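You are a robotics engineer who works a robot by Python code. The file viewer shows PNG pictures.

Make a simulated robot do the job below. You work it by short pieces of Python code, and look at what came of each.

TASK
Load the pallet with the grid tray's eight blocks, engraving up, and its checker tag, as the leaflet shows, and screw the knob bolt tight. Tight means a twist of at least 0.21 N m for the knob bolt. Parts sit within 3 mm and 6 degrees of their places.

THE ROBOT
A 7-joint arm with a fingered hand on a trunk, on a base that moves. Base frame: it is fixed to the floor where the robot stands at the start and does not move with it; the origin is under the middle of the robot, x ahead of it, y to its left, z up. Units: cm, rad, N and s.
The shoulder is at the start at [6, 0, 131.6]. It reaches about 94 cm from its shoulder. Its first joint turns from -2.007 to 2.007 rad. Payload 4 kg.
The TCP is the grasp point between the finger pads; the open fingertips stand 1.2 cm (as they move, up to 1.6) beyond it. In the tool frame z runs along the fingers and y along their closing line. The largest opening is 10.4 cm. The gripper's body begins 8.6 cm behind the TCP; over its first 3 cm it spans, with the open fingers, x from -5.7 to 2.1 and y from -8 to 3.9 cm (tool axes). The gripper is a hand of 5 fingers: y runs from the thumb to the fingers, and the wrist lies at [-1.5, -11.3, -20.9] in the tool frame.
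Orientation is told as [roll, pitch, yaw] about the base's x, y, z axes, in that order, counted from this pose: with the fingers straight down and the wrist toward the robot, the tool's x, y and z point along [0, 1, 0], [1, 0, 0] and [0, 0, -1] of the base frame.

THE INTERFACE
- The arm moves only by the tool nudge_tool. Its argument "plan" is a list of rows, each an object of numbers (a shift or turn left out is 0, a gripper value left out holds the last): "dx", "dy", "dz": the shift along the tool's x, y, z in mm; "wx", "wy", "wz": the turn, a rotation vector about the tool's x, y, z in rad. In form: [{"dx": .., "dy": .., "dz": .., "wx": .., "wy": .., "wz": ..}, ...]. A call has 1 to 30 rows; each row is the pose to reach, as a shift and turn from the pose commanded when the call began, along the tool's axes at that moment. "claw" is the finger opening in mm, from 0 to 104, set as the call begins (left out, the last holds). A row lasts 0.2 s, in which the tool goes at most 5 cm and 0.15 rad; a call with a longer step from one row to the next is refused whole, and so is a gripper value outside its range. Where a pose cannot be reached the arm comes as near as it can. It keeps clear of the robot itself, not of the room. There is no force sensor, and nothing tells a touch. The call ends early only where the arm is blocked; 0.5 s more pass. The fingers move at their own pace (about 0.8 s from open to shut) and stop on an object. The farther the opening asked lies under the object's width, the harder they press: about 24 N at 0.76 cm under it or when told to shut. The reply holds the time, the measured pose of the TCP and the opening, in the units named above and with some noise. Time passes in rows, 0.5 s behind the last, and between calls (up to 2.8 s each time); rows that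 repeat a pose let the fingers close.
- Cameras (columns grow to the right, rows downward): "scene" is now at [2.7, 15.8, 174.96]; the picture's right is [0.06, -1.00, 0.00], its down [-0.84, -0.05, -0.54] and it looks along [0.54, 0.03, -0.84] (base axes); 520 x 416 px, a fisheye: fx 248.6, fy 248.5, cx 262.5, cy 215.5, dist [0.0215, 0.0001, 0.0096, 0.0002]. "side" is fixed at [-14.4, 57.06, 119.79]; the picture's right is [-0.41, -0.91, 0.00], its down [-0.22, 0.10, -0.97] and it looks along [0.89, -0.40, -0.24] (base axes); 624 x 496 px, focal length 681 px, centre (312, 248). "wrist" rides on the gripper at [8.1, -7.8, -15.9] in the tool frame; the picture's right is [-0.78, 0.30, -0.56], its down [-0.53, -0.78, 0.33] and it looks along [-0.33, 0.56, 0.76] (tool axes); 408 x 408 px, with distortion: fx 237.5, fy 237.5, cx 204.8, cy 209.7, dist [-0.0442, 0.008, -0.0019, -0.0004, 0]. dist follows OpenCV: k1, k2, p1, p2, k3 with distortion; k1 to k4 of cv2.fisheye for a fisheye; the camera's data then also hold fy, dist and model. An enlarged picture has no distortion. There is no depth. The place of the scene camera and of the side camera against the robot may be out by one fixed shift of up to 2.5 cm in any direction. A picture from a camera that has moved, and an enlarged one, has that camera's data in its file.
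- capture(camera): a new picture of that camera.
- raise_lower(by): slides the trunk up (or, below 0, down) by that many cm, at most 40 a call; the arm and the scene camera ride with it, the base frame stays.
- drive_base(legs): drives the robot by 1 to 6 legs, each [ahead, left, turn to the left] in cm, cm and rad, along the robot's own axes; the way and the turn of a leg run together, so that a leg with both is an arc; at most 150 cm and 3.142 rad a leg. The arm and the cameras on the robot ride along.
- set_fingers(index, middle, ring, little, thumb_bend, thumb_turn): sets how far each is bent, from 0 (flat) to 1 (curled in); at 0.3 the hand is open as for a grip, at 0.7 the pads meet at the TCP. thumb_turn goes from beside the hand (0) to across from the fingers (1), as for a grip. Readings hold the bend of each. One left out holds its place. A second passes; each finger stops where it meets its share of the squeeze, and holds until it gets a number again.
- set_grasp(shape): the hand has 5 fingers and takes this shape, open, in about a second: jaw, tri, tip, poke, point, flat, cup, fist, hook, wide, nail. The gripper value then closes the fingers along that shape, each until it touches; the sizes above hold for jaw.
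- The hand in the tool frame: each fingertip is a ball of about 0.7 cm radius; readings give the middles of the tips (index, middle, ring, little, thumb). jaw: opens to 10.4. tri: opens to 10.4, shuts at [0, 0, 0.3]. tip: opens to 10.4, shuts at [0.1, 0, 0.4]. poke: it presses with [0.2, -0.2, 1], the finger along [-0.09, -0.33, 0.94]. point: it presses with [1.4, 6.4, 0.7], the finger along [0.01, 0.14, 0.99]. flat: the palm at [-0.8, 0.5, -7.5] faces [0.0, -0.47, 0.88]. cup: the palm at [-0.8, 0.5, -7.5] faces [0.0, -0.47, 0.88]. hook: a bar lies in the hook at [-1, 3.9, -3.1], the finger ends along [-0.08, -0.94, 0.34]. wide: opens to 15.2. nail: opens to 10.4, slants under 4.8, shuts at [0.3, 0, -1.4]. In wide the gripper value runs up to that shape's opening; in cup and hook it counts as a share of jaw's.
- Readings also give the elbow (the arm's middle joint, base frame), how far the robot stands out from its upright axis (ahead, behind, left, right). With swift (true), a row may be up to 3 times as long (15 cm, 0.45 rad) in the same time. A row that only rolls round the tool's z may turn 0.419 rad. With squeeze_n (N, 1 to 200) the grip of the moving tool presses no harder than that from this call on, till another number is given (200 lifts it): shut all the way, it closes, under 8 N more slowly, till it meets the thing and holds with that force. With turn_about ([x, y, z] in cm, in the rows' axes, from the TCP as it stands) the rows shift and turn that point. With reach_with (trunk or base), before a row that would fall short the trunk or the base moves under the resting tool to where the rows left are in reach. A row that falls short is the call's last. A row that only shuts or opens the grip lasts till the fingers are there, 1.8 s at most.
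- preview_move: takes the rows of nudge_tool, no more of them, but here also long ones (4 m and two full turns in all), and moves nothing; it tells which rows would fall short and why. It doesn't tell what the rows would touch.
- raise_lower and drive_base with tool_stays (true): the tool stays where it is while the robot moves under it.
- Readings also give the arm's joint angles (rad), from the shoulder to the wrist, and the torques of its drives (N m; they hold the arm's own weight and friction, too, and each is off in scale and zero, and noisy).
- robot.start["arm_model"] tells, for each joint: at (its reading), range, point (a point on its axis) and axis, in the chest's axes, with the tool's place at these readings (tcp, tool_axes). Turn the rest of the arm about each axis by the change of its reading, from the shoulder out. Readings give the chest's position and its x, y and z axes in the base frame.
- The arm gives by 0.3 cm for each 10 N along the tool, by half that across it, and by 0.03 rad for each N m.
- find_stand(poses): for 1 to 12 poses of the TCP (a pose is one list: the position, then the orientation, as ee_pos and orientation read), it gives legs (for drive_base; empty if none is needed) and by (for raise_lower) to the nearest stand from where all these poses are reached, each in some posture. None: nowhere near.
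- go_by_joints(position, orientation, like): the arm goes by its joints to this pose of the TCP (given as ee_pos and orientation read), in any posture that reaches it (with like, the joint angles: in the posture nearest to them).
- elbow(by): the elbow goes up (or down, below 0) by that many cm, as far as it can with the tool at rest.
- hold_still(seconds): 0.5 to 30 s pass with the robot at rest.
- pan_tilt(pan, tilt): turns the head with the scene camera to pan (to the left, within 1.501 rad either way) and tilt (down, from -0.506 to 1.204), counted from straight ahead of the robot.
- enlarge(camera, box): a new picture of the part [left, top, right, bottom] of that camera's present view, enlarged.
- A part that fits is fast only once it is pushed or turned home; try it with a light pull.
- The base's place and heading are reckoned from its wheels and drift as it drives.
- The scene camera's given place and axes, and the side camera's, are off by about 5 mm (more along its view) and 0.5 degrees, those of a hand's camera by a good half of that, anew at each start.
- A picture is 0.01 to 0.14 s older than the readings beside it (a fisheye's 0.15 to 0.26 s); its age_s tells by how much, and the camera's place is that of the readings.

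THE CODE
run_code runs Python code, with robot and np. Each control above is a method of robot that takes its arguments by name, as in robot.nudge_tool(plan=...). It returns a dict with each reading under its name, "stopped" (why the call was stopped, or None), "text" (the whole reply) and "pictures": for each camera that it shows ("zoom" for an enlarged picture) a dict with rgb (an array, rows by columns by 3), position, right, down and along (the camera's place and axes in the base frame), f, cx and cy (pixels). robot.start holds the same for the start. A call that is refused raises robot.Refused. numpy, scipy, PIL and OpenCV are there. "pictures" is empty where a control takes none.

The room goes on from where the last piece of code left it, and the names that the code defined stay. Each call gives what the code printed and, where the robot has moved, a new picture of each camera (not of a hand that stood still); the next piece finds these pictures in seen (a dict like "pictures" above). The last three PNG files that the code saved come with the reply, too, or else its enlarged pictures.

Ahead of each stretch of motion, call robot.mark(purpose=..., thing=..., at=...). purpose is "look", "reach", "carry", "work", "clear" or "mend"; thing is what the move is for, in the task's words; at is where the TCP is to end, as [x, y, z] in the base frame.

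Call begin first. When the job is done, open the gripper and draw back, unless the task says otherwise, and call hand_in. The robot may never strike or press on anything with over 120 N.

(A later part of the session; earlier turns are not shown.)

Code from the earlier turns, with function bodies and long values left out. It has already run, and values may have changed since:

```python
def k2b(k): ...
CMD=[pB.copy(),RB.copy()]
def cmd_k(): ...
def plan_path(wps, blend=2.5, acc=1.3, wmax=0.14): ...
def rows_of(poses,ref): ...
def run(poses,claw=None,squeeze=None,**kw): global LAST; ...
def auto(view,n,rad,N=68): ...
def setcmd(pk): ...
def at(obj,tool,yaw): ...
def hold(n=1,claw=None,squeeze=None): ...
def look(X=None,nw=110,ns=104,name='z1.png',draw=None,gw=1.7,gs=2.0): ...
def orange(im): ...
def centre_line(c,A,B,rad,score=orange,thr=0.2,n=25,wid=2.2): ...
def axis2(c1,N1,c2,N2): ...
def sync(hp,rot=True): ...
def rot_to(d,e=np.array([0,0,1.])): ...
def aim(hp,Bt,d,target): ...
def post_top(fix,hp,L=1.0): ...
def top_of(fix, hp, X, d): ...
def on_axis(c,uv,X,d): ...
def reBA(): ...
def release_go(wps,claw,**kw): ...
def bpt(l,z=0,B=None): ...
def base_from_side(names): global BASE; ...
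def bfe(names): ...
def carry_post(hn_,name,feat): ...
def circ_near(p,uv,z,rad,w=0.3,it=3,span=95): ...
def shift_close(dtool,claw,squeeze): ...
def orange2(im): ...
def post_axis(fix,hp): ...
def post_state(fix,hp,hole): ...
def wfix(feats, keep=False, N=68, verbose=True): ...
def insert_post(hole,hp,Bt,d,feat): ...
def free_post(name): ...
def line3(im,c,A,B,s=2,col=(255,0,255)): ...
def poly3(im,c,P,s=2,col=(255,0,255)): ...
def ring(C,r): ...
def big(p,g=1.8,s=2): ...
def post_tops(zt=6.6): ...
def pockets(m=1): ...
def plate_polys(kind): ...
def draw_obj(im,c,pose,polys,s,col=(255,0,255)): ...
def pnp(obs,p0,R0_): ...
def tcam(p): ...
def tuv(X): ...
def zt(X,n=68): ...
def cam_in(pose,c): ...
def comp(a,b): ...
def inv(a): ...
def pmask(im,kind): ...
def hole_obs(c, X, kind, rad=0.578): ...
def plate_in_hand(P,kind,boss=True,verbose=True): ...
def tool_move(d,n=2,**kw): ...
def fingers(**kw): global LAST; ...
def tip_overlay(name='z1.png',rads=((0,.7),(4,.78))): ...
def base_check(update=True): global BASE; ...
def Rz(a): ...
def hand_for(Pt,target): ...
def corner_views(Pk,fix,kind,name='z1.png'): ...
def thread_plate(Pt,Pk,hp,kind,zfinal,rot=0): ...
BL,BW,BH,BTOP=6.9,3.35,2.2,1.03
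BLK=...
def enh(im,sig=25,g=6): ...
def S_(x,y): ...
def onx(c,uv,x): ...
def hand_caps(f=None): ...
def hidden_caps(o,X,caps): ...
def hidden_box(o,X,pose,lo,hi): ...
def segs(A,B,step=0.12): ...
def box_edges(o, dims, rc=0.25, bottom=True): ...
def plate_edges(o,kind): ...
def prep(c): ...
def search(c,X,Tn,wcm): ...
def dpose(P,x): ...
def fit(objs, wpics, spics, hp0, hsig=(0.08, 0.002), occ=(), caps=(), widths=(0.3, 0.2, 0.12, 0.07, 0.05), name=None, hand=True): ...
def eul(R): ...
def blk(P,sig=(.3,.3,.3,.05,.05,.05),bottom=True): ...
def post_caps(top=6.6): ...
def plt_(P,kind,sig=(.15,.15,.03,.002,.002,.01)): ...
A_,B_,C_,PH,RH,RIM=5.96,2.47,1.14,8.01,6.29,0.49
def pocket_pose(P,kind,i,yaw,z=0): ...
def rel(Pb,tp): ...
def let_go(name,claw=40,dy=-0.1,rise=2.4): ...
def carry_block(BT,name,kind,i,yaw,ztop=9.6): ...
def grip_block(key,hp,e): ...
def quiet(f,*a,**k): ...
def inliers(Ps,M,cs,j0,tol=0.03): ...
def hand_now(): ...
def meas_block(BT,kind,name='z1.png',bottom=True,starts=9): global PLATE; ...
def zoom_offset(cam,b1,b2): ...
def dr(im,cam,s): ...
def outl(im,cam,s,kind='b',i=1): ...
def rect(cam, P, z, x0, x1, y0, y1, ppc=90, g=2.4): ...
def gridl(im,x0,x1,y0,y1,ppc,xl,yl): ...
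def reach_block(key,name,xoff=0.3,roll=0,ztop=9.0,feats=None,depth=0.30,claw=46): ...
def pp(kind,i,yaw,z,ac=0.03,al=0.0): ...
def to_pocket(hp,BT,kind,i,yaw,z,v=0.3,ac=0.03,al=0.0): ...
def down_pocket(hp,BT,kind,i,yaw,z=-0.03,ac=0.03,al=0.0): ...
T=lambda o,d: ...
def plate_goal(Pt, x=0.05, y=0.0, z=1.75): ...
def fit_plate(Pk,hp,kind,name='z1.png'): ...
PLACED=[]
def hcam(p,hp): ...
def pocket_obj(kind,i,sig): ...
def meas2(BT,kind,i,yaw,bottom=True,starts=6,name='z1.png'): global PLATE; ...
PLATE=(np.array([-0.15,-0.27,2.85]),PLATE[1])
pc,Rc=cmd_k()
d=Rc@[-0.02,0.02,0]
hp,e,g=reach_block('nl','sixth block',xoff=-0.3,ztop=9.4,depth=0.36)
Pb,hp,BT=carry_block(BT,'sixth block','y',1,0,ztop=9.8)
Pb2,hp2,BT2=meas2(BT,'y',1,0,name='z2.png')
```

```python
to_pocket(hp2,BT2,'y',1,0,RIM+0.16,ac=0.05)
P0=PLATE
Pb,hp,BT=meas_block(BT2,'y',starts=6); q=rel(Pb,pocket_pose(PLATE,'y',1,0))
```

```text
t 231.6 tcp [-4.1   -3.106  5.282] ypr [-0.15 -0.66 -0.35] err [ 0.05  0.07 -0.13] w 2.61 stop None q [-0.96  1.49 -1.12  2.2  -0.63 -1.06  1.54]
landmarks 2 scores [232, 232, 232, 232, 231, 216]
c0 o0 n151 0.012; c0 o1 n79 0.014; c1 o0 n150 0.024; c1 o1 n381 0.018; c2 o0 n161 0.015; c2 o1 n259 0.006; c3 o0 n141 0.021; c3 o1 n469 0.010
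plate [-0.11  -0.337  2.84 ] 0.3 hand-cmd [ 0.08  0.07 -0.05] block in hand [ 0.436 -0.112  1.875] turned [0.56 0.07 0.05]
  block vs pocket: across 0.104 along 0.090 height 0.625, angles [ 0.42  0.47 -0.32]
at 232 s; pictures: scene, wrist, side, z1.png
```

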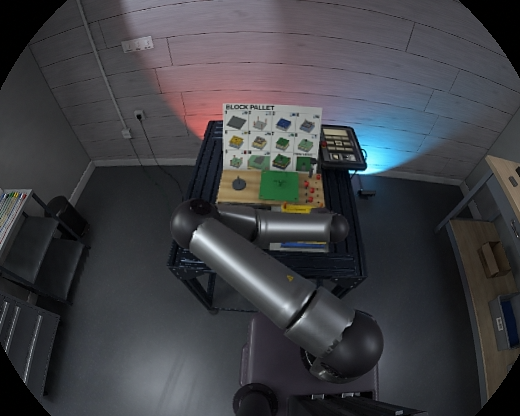

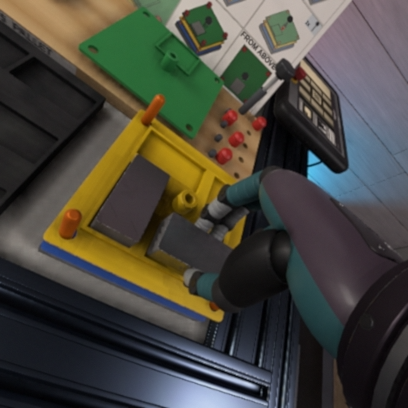

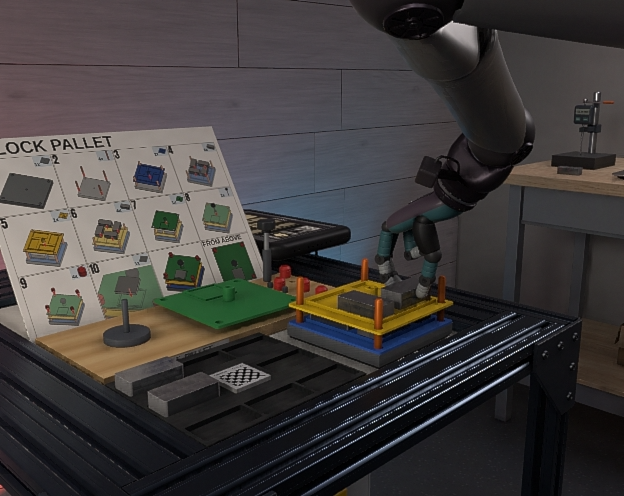

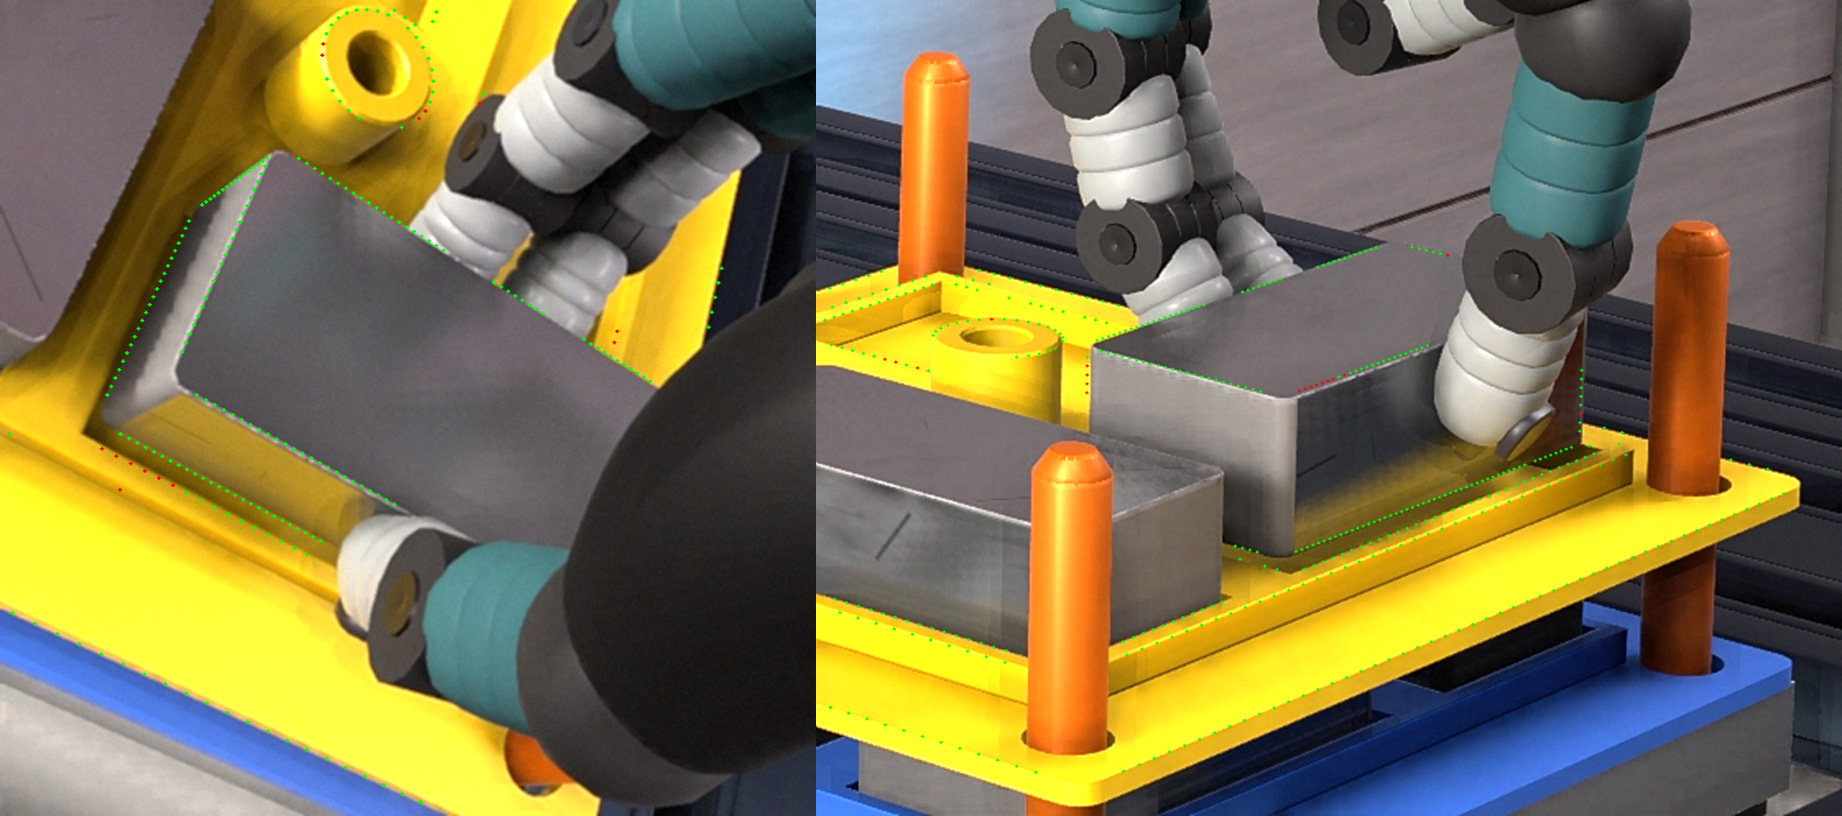

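```python
down_pocket(hp,BT,'y',1,0,ac=0.07,al=0.04,z=-0.02)
PLATE=P0
Pb,hp,BT=meas_block(BT,'y',bottom=False,starts=5); q=rel(Pb,pocket_pose(PLATE,'y',1,0)); PLATE=P0
```

```text
t 233.0 tcp [-4.135 -3.199  4.852] ypr [-0.5  -1.18  0.11] err [-0.02 -0.06  0.13] w 2.57 stop None q [-0.96  1.51 -1.1   2.2  -0.59 -1.06  1.52]
landmarks 3 scores [149, 148, 148, 147, 147]
c0 o0 n98 0.007; c0 o1 n70 0.028; c1 o0 n95 0.024; c1 o1 n392 0.031; c2 o0 n100 0.012; c2 o1 n236 0.007; c3 o0 n82 0.012; c3 o1 n455 0.010
plate [-0.123 -0.327  2.846] 0.23 hand-cmd [-0.05 -0.02  0.07] block in hand [ 0.41  -0.111  1.875] turned [-0.12 -0.17  0.6 ]
  block vs pocket: across 0.034 along -0.031 height 0.038, angles [-0.28 -0.17 -0.42]
at 233 s; pictures: scene, wrist, side, z1.png
```

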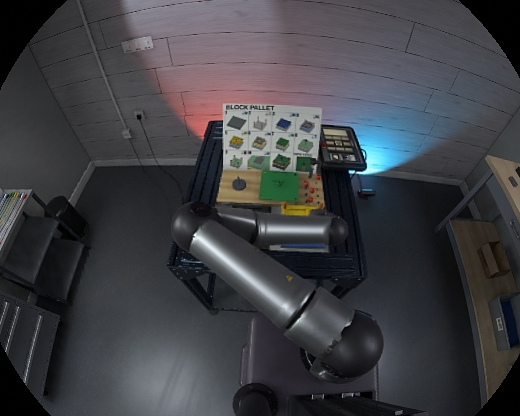

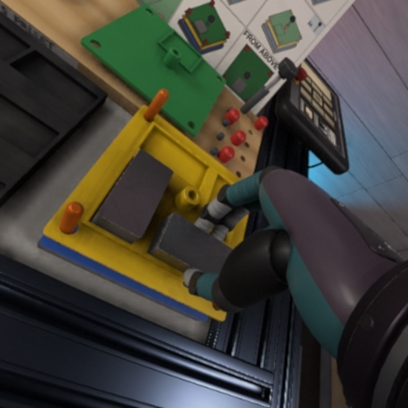

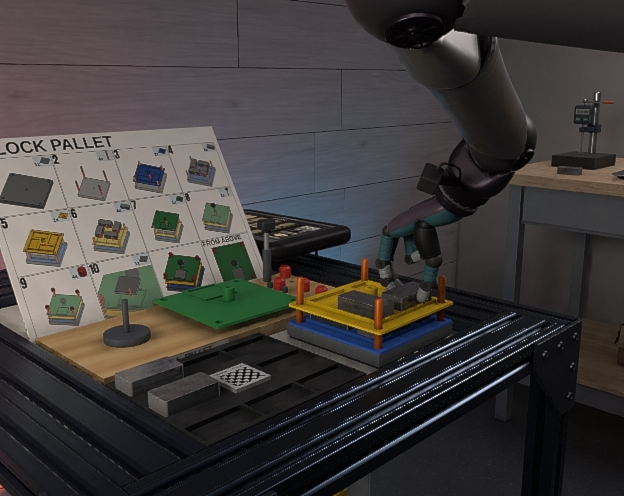

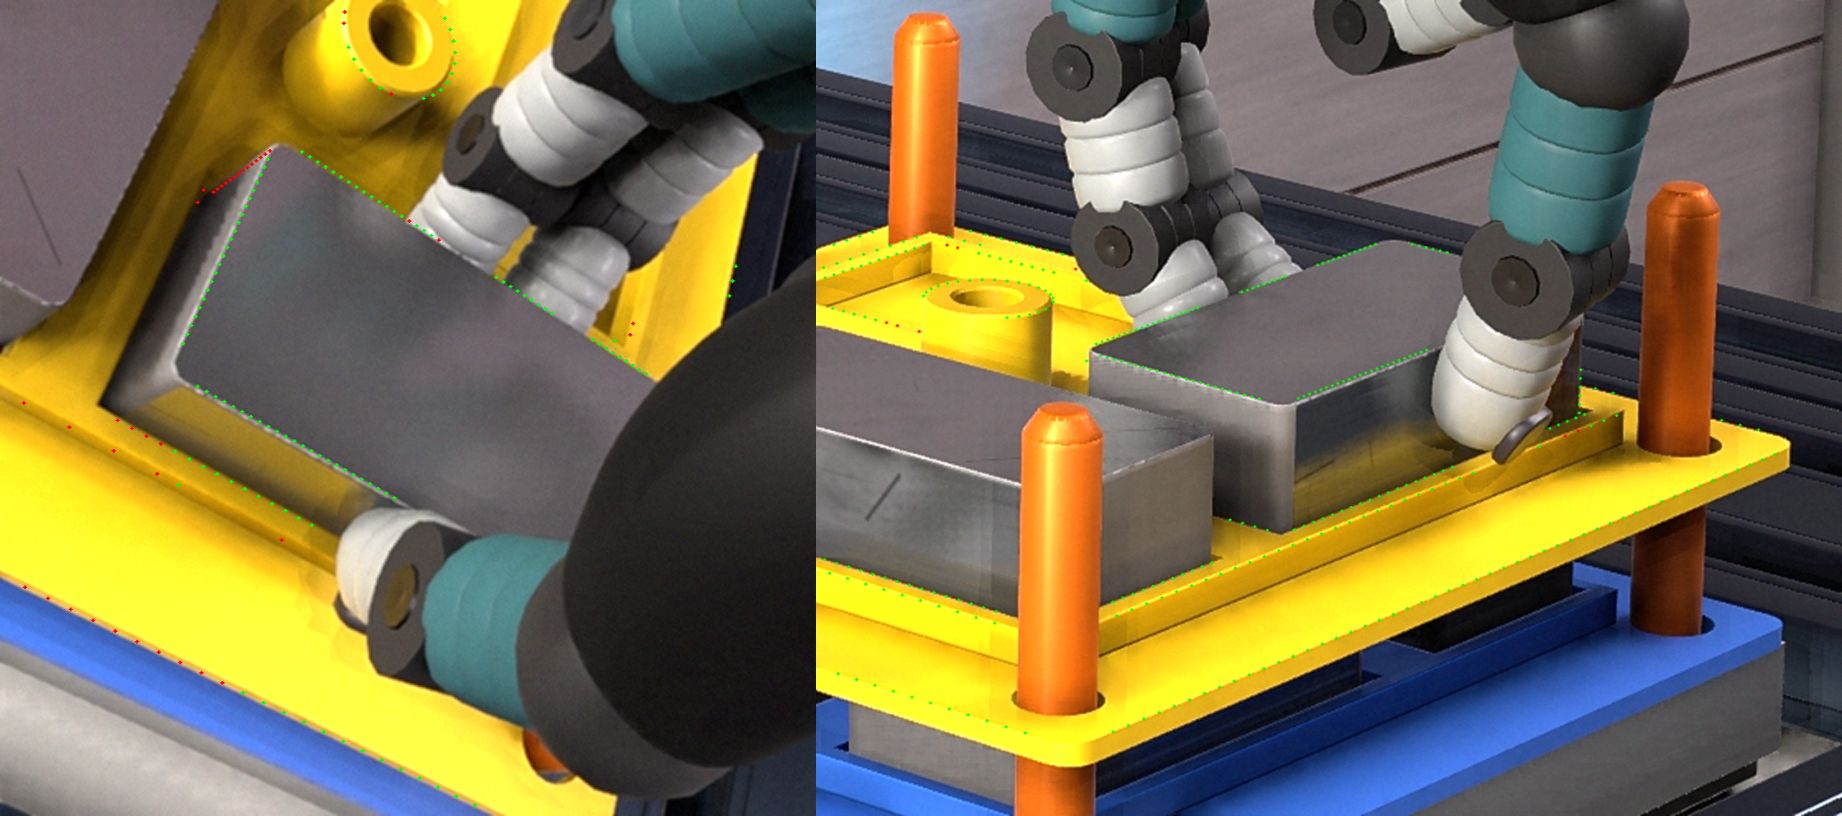

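```python
PLACED.append(pocket_pose(PLATE,'y',1,0)); sync(hp)
let_go('sixth block',40)
hp,e,g=reach_block('ml','seventh block',xoff=-0.3,ztop=9.4,depth=0.32,claw=45)
look(g,130,130)
```

```text
t 235.0 tcp [-4.34  -3.208  7.052] ypr [-0.73 -1.24  0.11] err [-0.07 -0.04 -0.13] w 4.01 stop None q [-0.97  1.44 -1.16  2.24 -0.68 -1.07  1.53]
t 238.9 tcp [-0.424 30.1    0.751] ypr [-0.27 -0.09 -0.01] err [-0.12  0.03  0.04] w 4.36 stop None q [-1.32  1.3  -0.79  1.63 -1.65 -0.16  2.85]
0 feat; hand [-0.4   30.08   0.702] [-0.01 -0.17  0.  ] vs cmd [-0.1   0.01 -0.01] dx [0. 0. 0. 0. 0. 0.] res 0.0
pick error [-0.1   0.01 -0.01]
at 239 s; pictures: scene, wrist, side, z1.png
```

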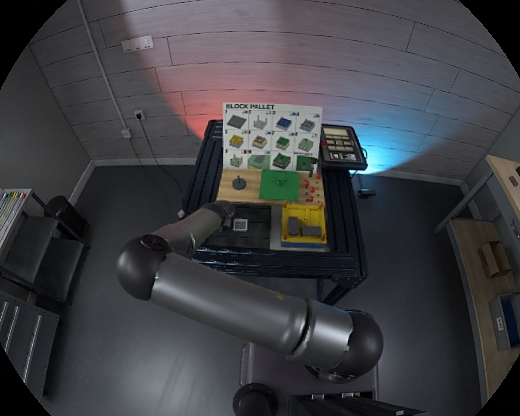

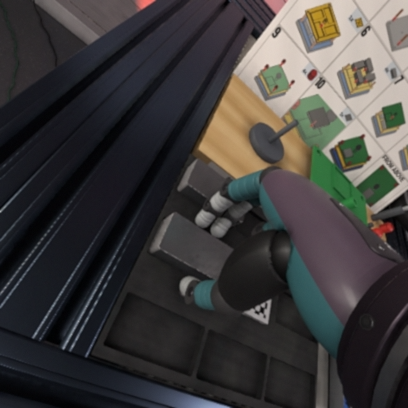

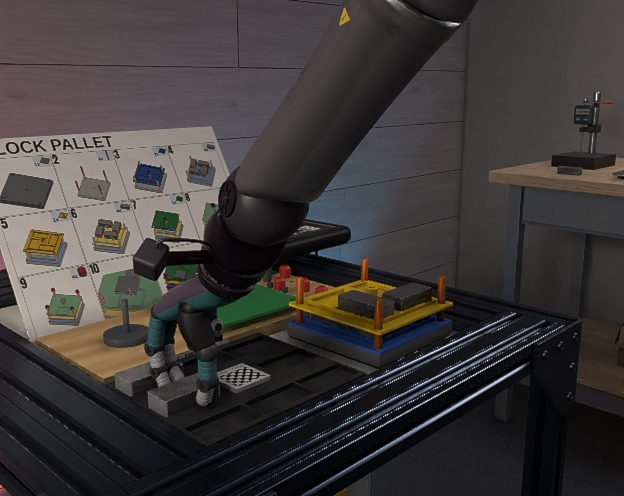

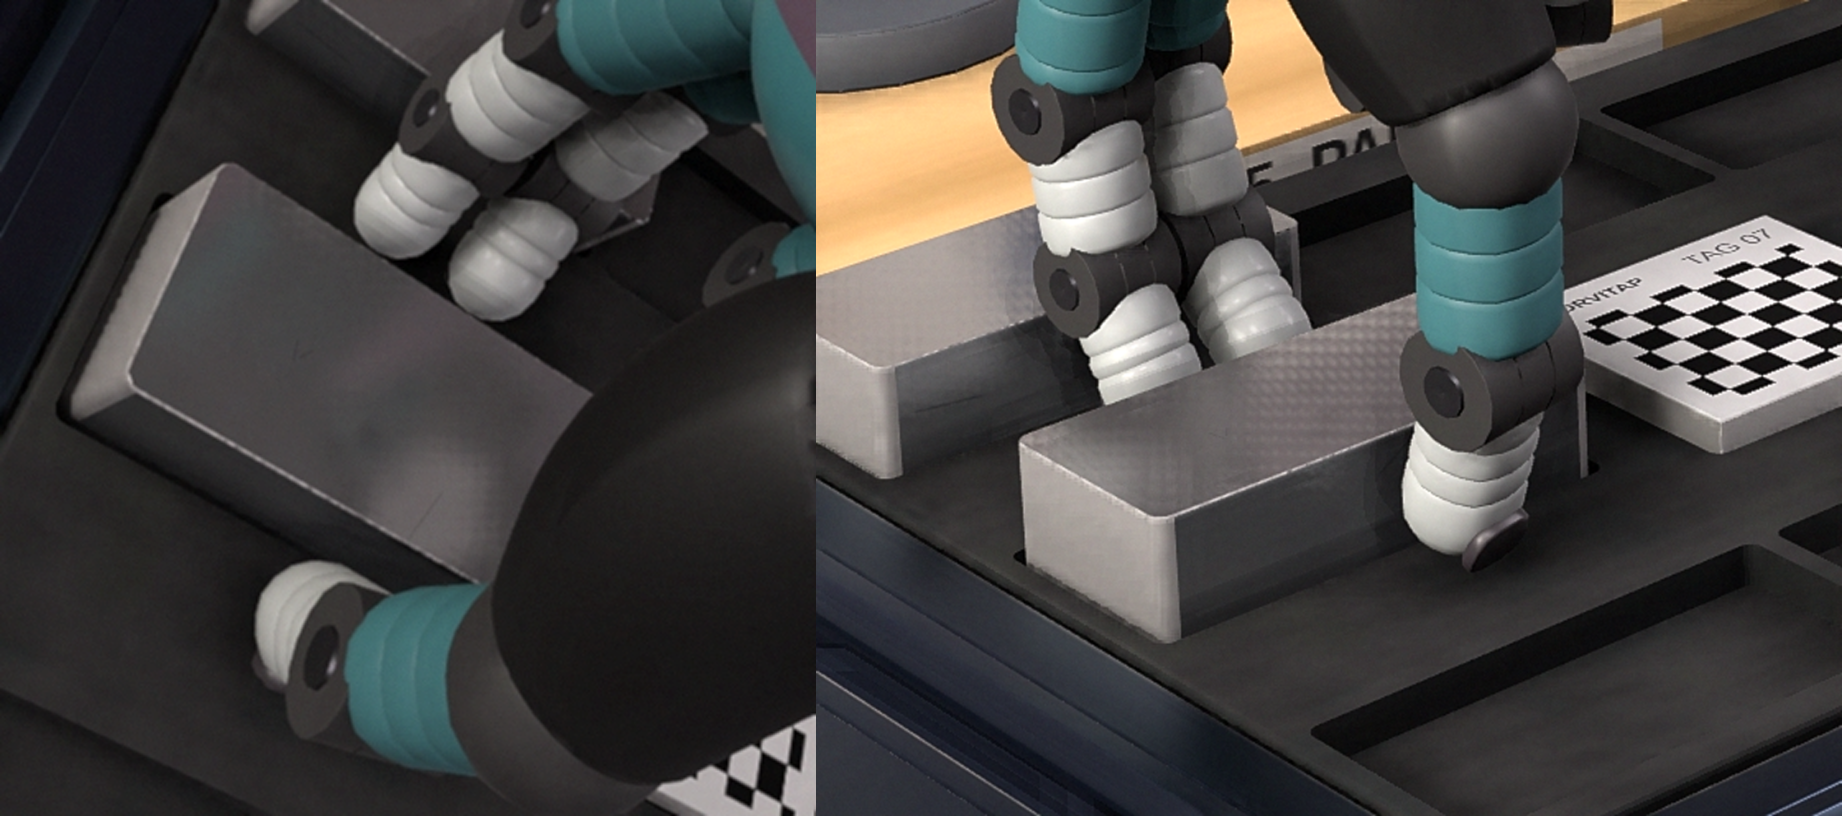

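```python
BT=grip_block('ml',hp,e)
Pb,hp,BT=carry_block(BT,'seventh block','y',0,90,ztop=9.8)
PLATE=P0
Pb2,hp2,BT2=meas2(BT,'y',0,90,name='z2.png')
```

```text
t 239.8 tcp [-0.176 30.049  0.661] ypr [-0.27  0.02 -0.01] err [ 0.12 -0.02 -0.05] w 2.85 stop None q [-1.32  1.31 -0.79  1.62 -1.65 -0.17  2.85]
[[0.93, 1.99, 0.43], [-0.86, 2.07, 0.37]] [-0.01, -2.4, 0.27]
t 244.7 tcp [ 2.876 -4.333  5.728] ypr [-0.15  0.5  90.52] err [ 0.26  0.06 -0.06] w 2.42 stop None q [-0.37  1.39 -1.05  1.46 -1.49 -1.63  0.51]
[[0.93, 1.99, 0.43], [-0.9, 1.97, 0.41]] [0.12, -2.3, 0.31]
landmarks 0 scores [207, 206, 206, 192, 192, 191, 188, 188, 187]
c0 o0 n143 0.007; c0 o1 n87 0.013; c1 o0 n146 0.025; c1 o1 n338 0.033; c2 o0 n130 0.010; c2 o1 n260 0.008; c3 o0 n131 0.012; c3 o1 n376 0.012
plate [-0.152 -0.345  2.857] 0.11 hand-cmd [0.12 0.07 0.01] block in hand [ 0.336 -0.135  1.921] turned [-0.28 -0.11  1.17]
  block vs pocket: across 0.015 along -0.153 height 0.996, angles [ 0.34  0.09 -0.9 ]
plate [-0.136 -0.331  2.847] fit wanted [-0.037 -0.022  0.011]
  block vs pocket: across -0.005 along -0.120 height 1.007, angles [ 0.16 -0.02 -1.04]
local: side [ 0.046 -0.032  0.001] 38 wrist [ 0.096 -0.085 -0.014] 71
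  block vs pocket: across -0.049 along -0.135 height 0.984, angles [-0.08  0.18 -1.14]
hand-cmd [ 0.17  0.02 -0.01] block in hand [ 0.371 -0.129  1.922]
at 245 s; pictures: scene, wrist, side, z1.png, z2.png
```

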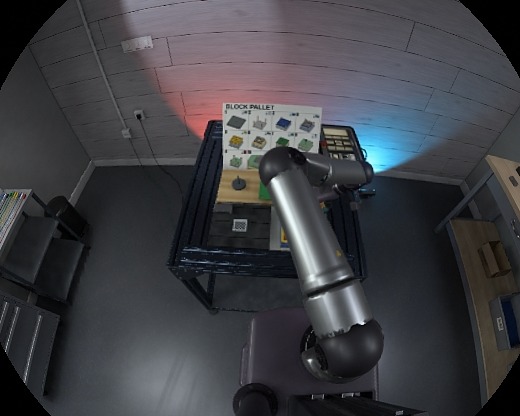

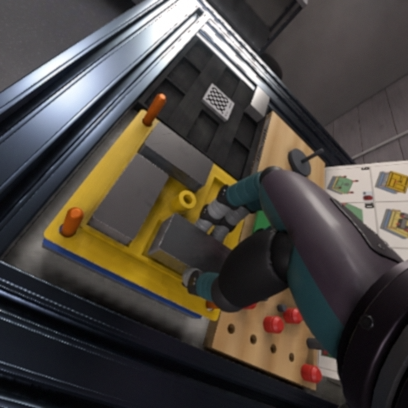

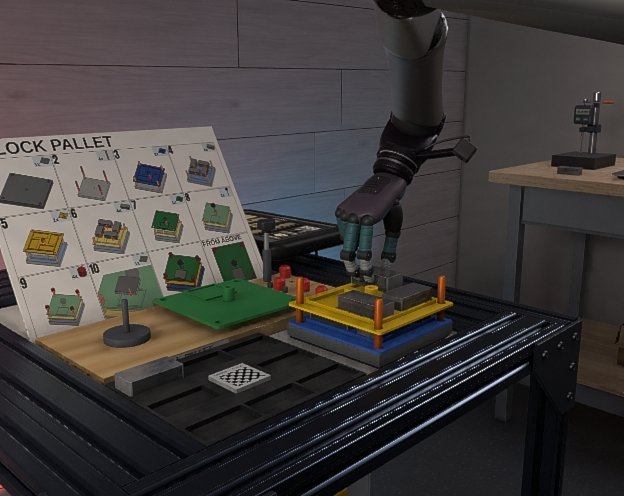

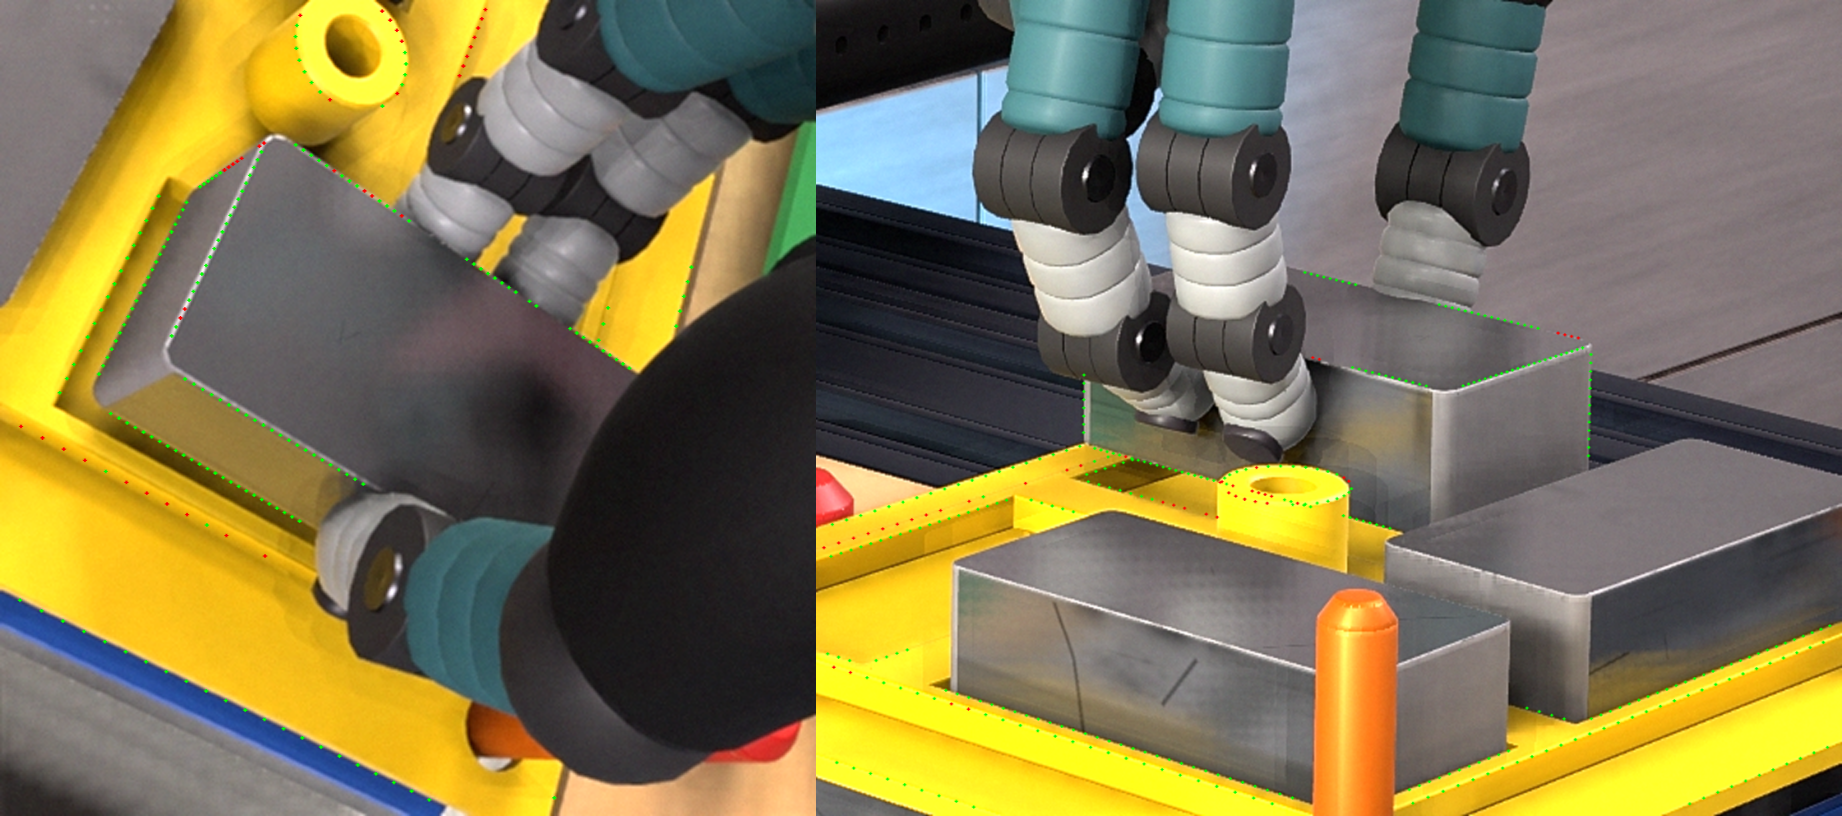

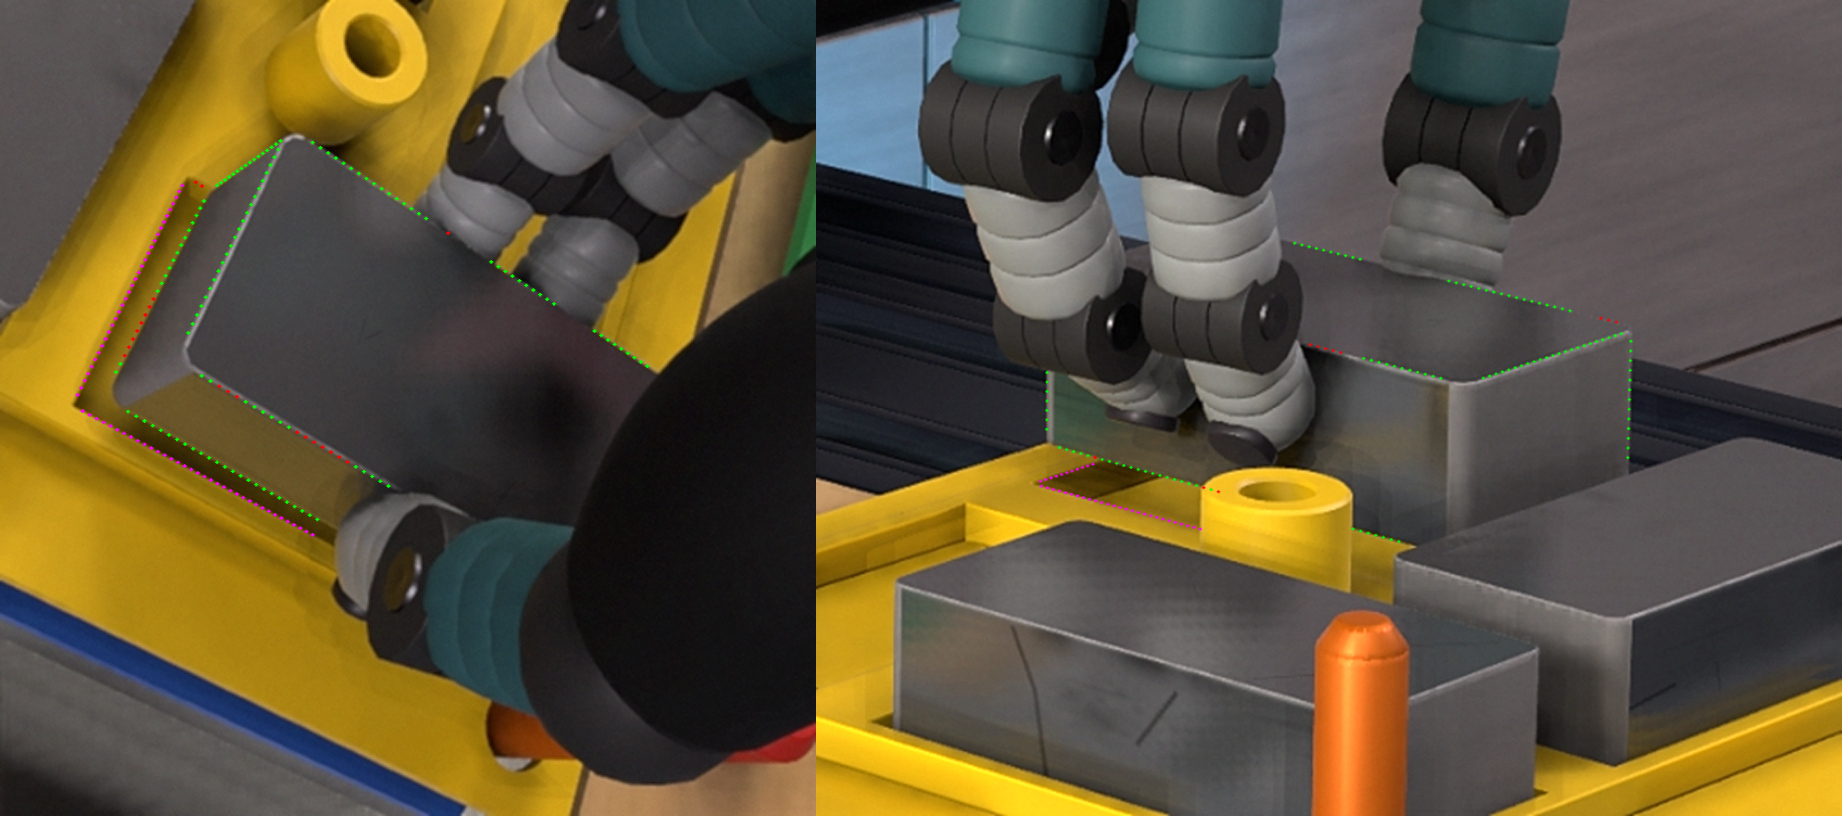

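```python
to_pocket(hp2,BT2,'y',0,90,RIM+0.17,ac=0.03)
P0=PLATE
Pb2,hp2,BT2=meas2(BT2,'y',0,90,name='z2.png')
```

```text
t 245.5 tcp [ 2.631 -4.273  5.369] ypr [-0.21  0.04 91.44] err [-0.02  0.03 -0.08] w 2.42 stop None q [-0.37  1.4  -1.04  1.45 -1.5  -1.64  0.5 ]
plate [-0.14  -0.337  2.847] fit wanted [-0.007 -0.012  0.008]
  block vs pocket: across 0.089 along 0.048 height 0.731, angles [ 0.33 -0.39 -0.2 ]
local: side [0.018 0.014 0.   ] 28 wrist [ 0.045 -0.049 -0.006] 66
  block vs pocket: across 0.033 along 0.036 height 0.720, angles [ 0.1  -0.3  -0.17]
hand-cmd [-0.04  0.01  0.01] block in hand [ 0.382 -0.15   1.871]
at 245 s; pictures: scene, wrist, side, z1.png, z2.png
```

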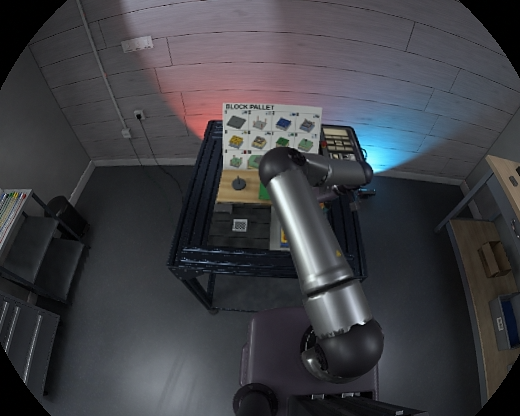

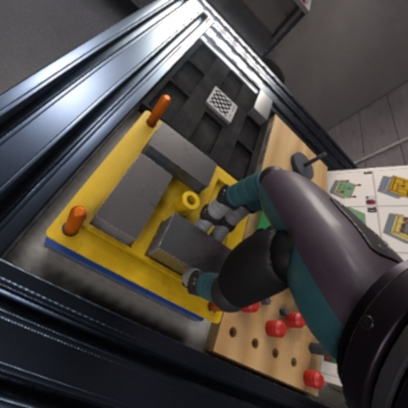

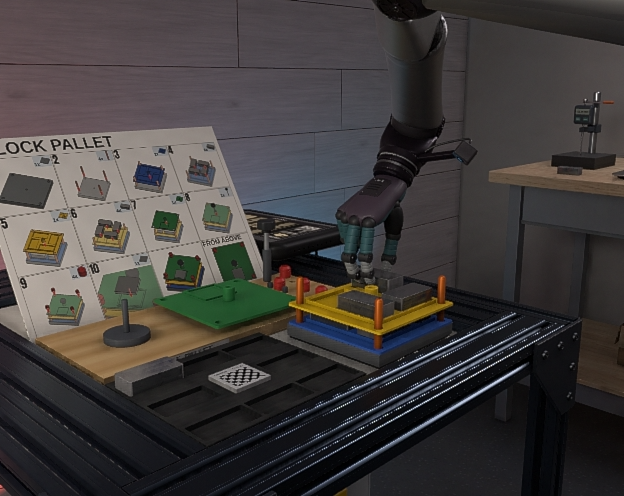

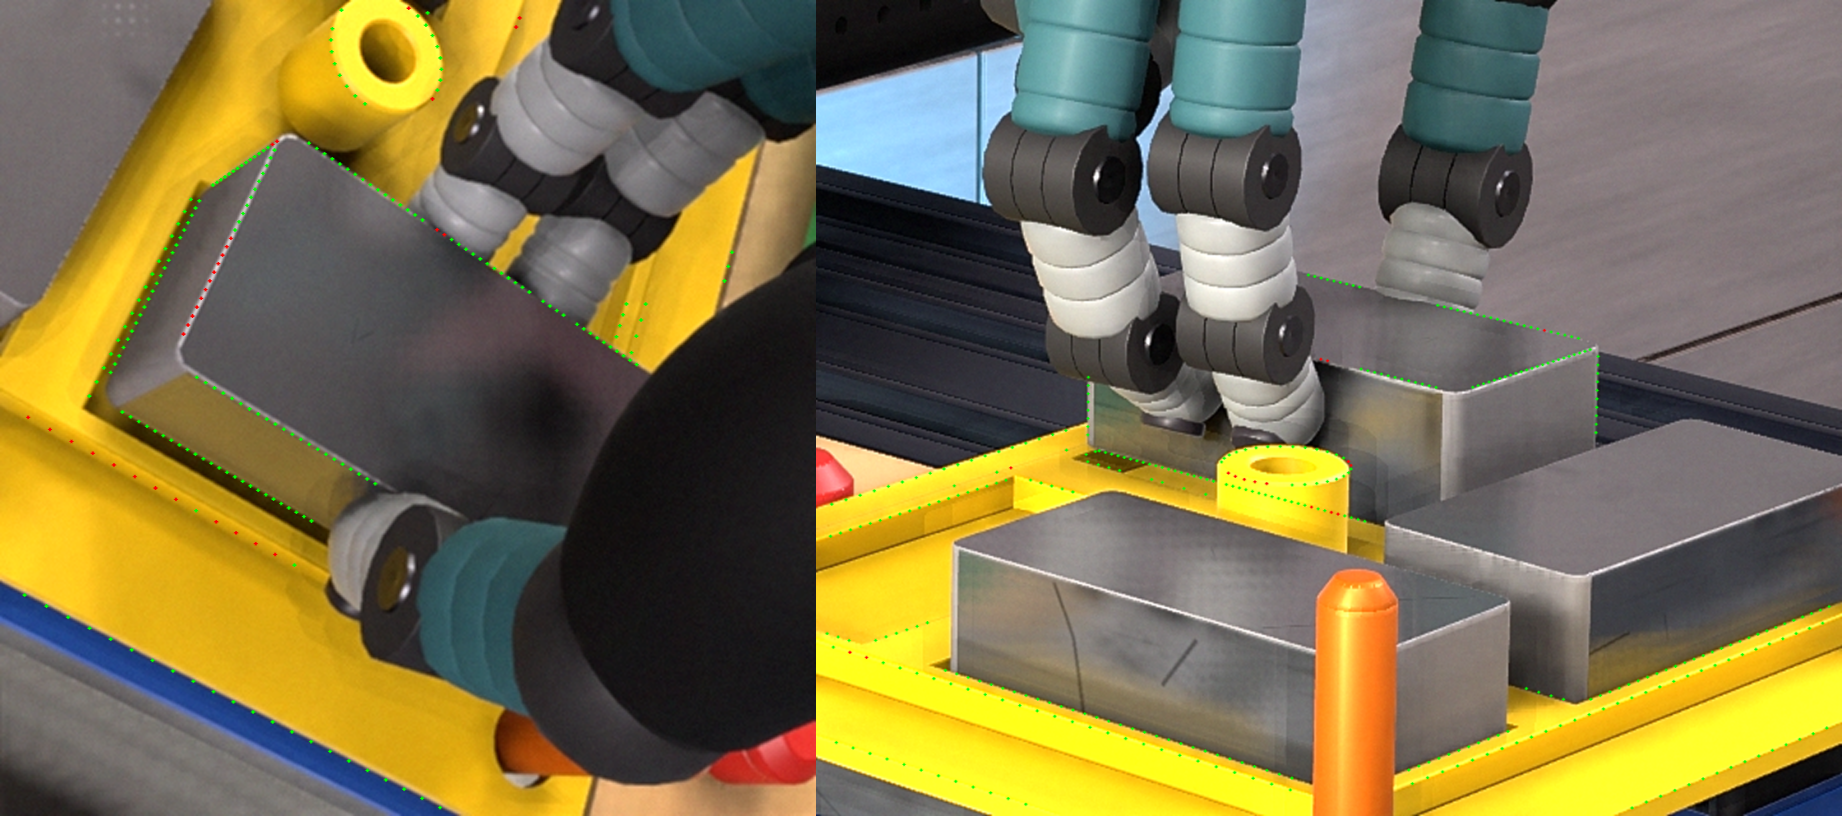

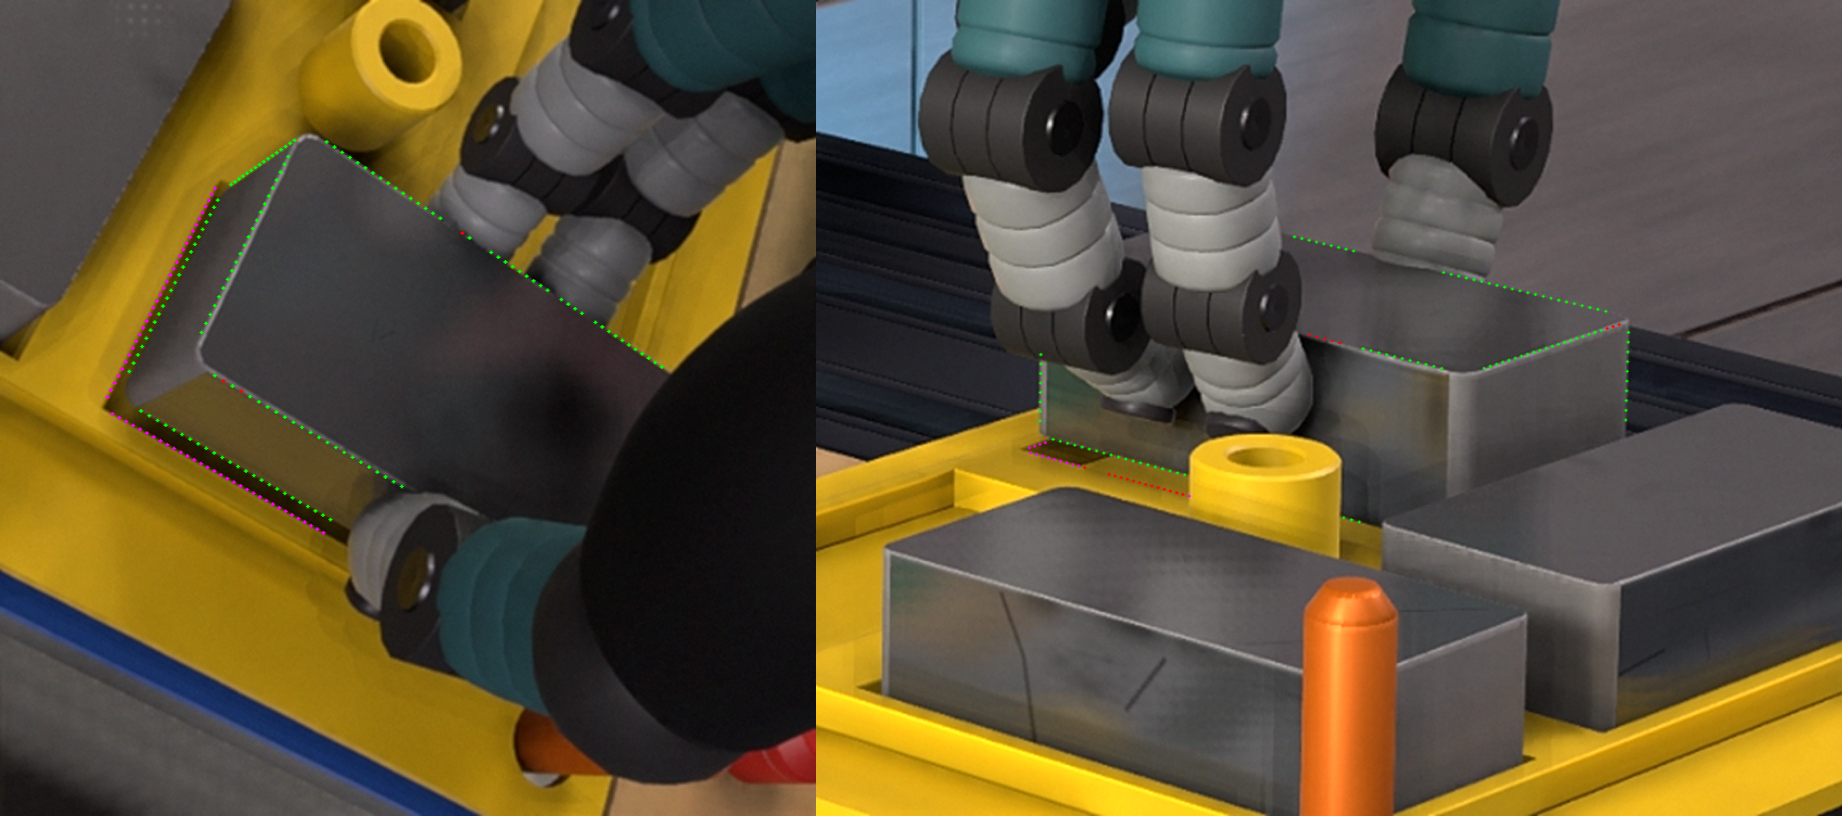

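```python
down_pocket(hp2,BT2,'y',0,90,ac=0.02,al=0.01,z=-0.02)
Pb,hp,BT=meas_block(BT2,'y',bottom=False,starts=5); q=rel(Pb,pocket_pose(PLATE,'y',0,90)); PLATE=P0
```

```text
t 246.8 tcp [ 2.674 -4.299  4.699] ypr [-0.15  0.55 91.55] err [ 0.03 -0.   -0.02] w 2.42 stop None q [-0.37  1.41 -1.04  1.45 -1.49 -1.62  0.49]
landmarks 0 scores [134, 134, 134, 134, 133]
c0 o0 n94 0.012; c0 o1 n62 0.012; c1 o0 n99 0.027; c1 o1 n304 0.029; c2 o0 n79 0.009; c2 o1 n270 0.006; c3 o0 n72 0.019; c3 o1 n380 0.009
plate [-0.131 -0.337  2.85 ] 0.19 hand-cmd [-0.06  0.    0.06] block in hand [ 0.378 -0.125  1.9  ] turned [0.47 0.23 0.17]
  block vs pocket: across 0.044 along 0.077 height 0.016, angles [ 0.45  0.78 -0.21]
at 247 s; pictures: scene, wrist, side, z1.png
```

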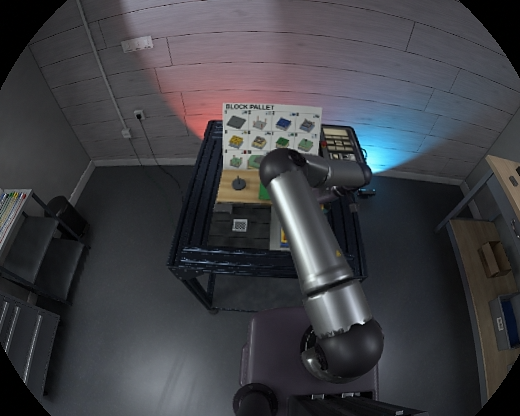

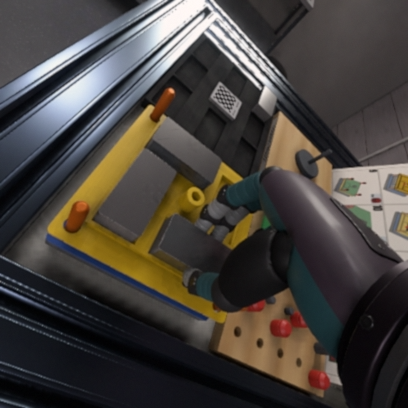

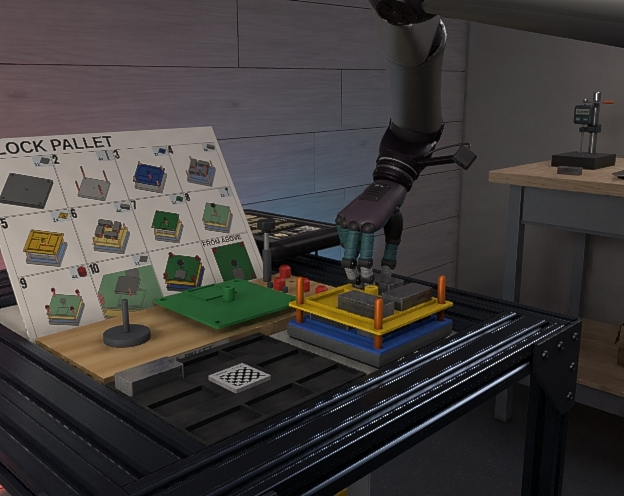

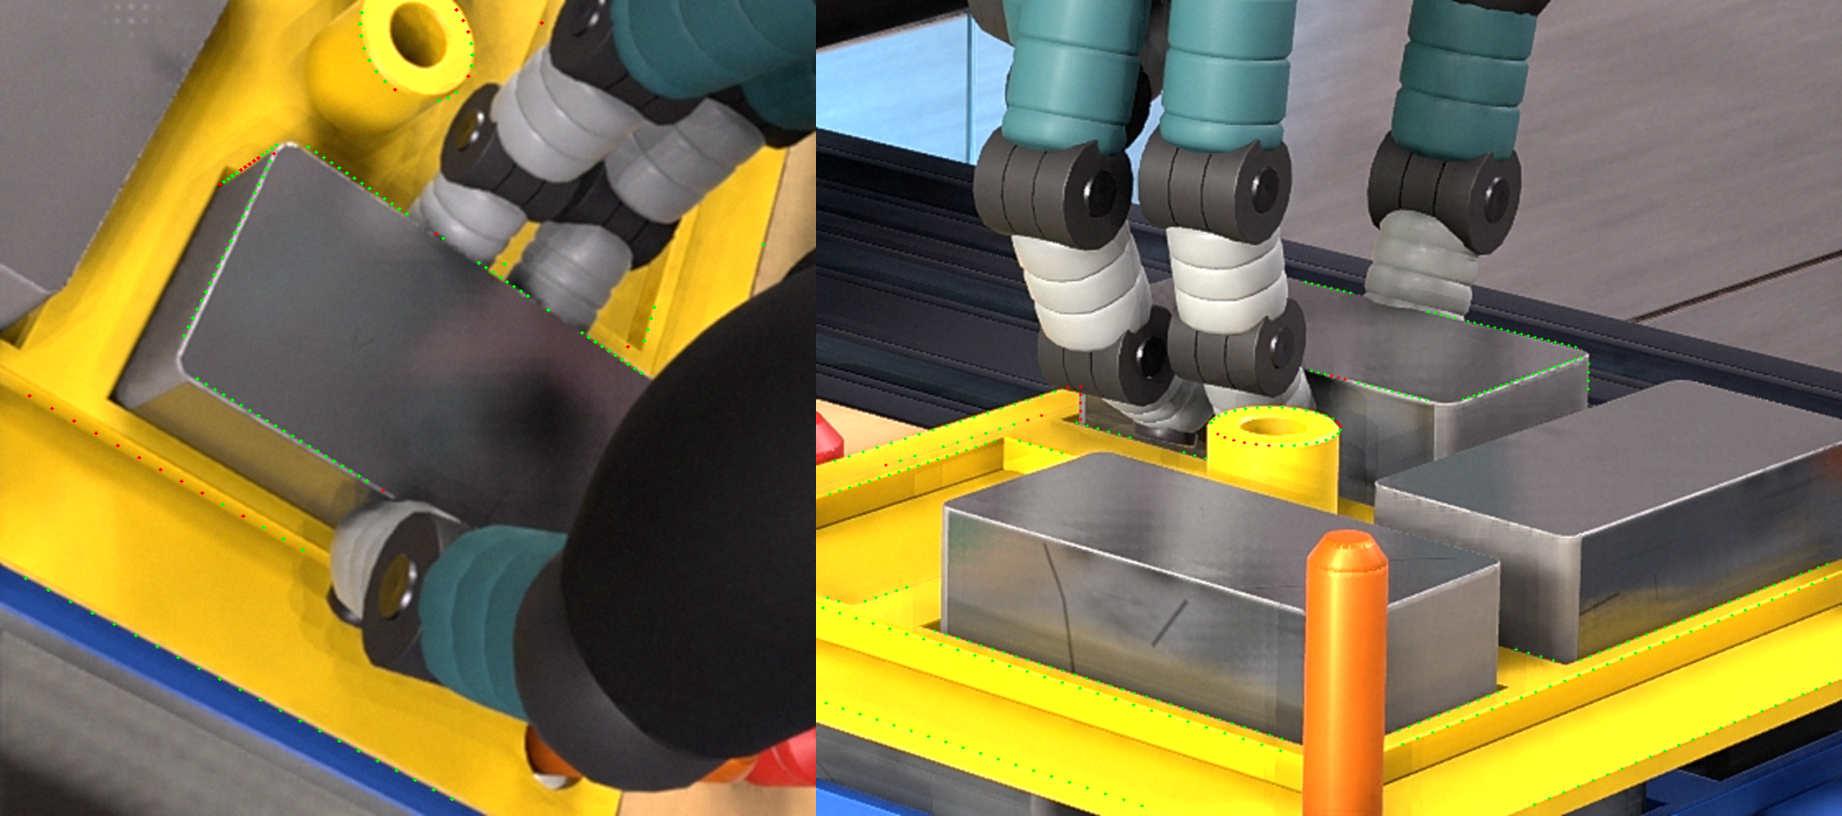

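```python
PLACED.append(pocket_pose(PLATE,'y',0,90)); sync(hp)
let_go('seventh block',40)
g=np.array([BLK['fl'][0]+0.05,BLK['fl'][1]-0.85,BTOP-0.35]); pc=cmd_k()[0]
wps=[(np.r_[pc[:2],9.4],None,2.2),(np.r_[g[:2],8.8],0,3.8),(g,0,1.5)]
ps=plan_path(wps,blend=1.8); t=robot.preview_move(plan=rows_of(ps[:30],CMD))['text']; print(len(ps),t)
if 'every row is in reach' in t:
    hp,e,g=reach_block('fl','eighth block',xoff=-0.85,ztop=9.4,depth=0.35,claw=44)
    look(g,130,130)
```

```text
t 248.8 tcp [ 2.712 -4.485  7.119] ypr [-0.26  0.61 91.55] err [ 0.13 -0.09 -0.07] w 3.95 stop None q [-0.38  1.37 -1.06  1.47 -1.52 -1.65  0.5 ]
19 every row is in reach
fingertips at the last pose, as now bent (base frame): [[60.7, 45.3, 86.9], [61.4, 43.6, 86.9], [58.7, 40.9, 92.8], [59.0, 39.8, 93.5], [55.9, 42.5, 87.0]]
t 253.1 tcp [ 6.143 29.775  0.709] ypr [-0.38  0.08  0.45] err [-0.03  0.12  0.03] w 4.26 stop None q [-1.24  1.44 -0.93  1.44 -1.68 -0.32  2.93]
0 feat; hand [ 6.131 29.763  0.749] [-0.13 -0.11  0.58] vs cmd [-0.04  0.11  0.07] dx [0. 0. 0. 0. 0. 0.] res 0.0
pick error [-0.04  0.11  0.07]
at 253 s; pictures: scene, wrist, side, z1.png
```

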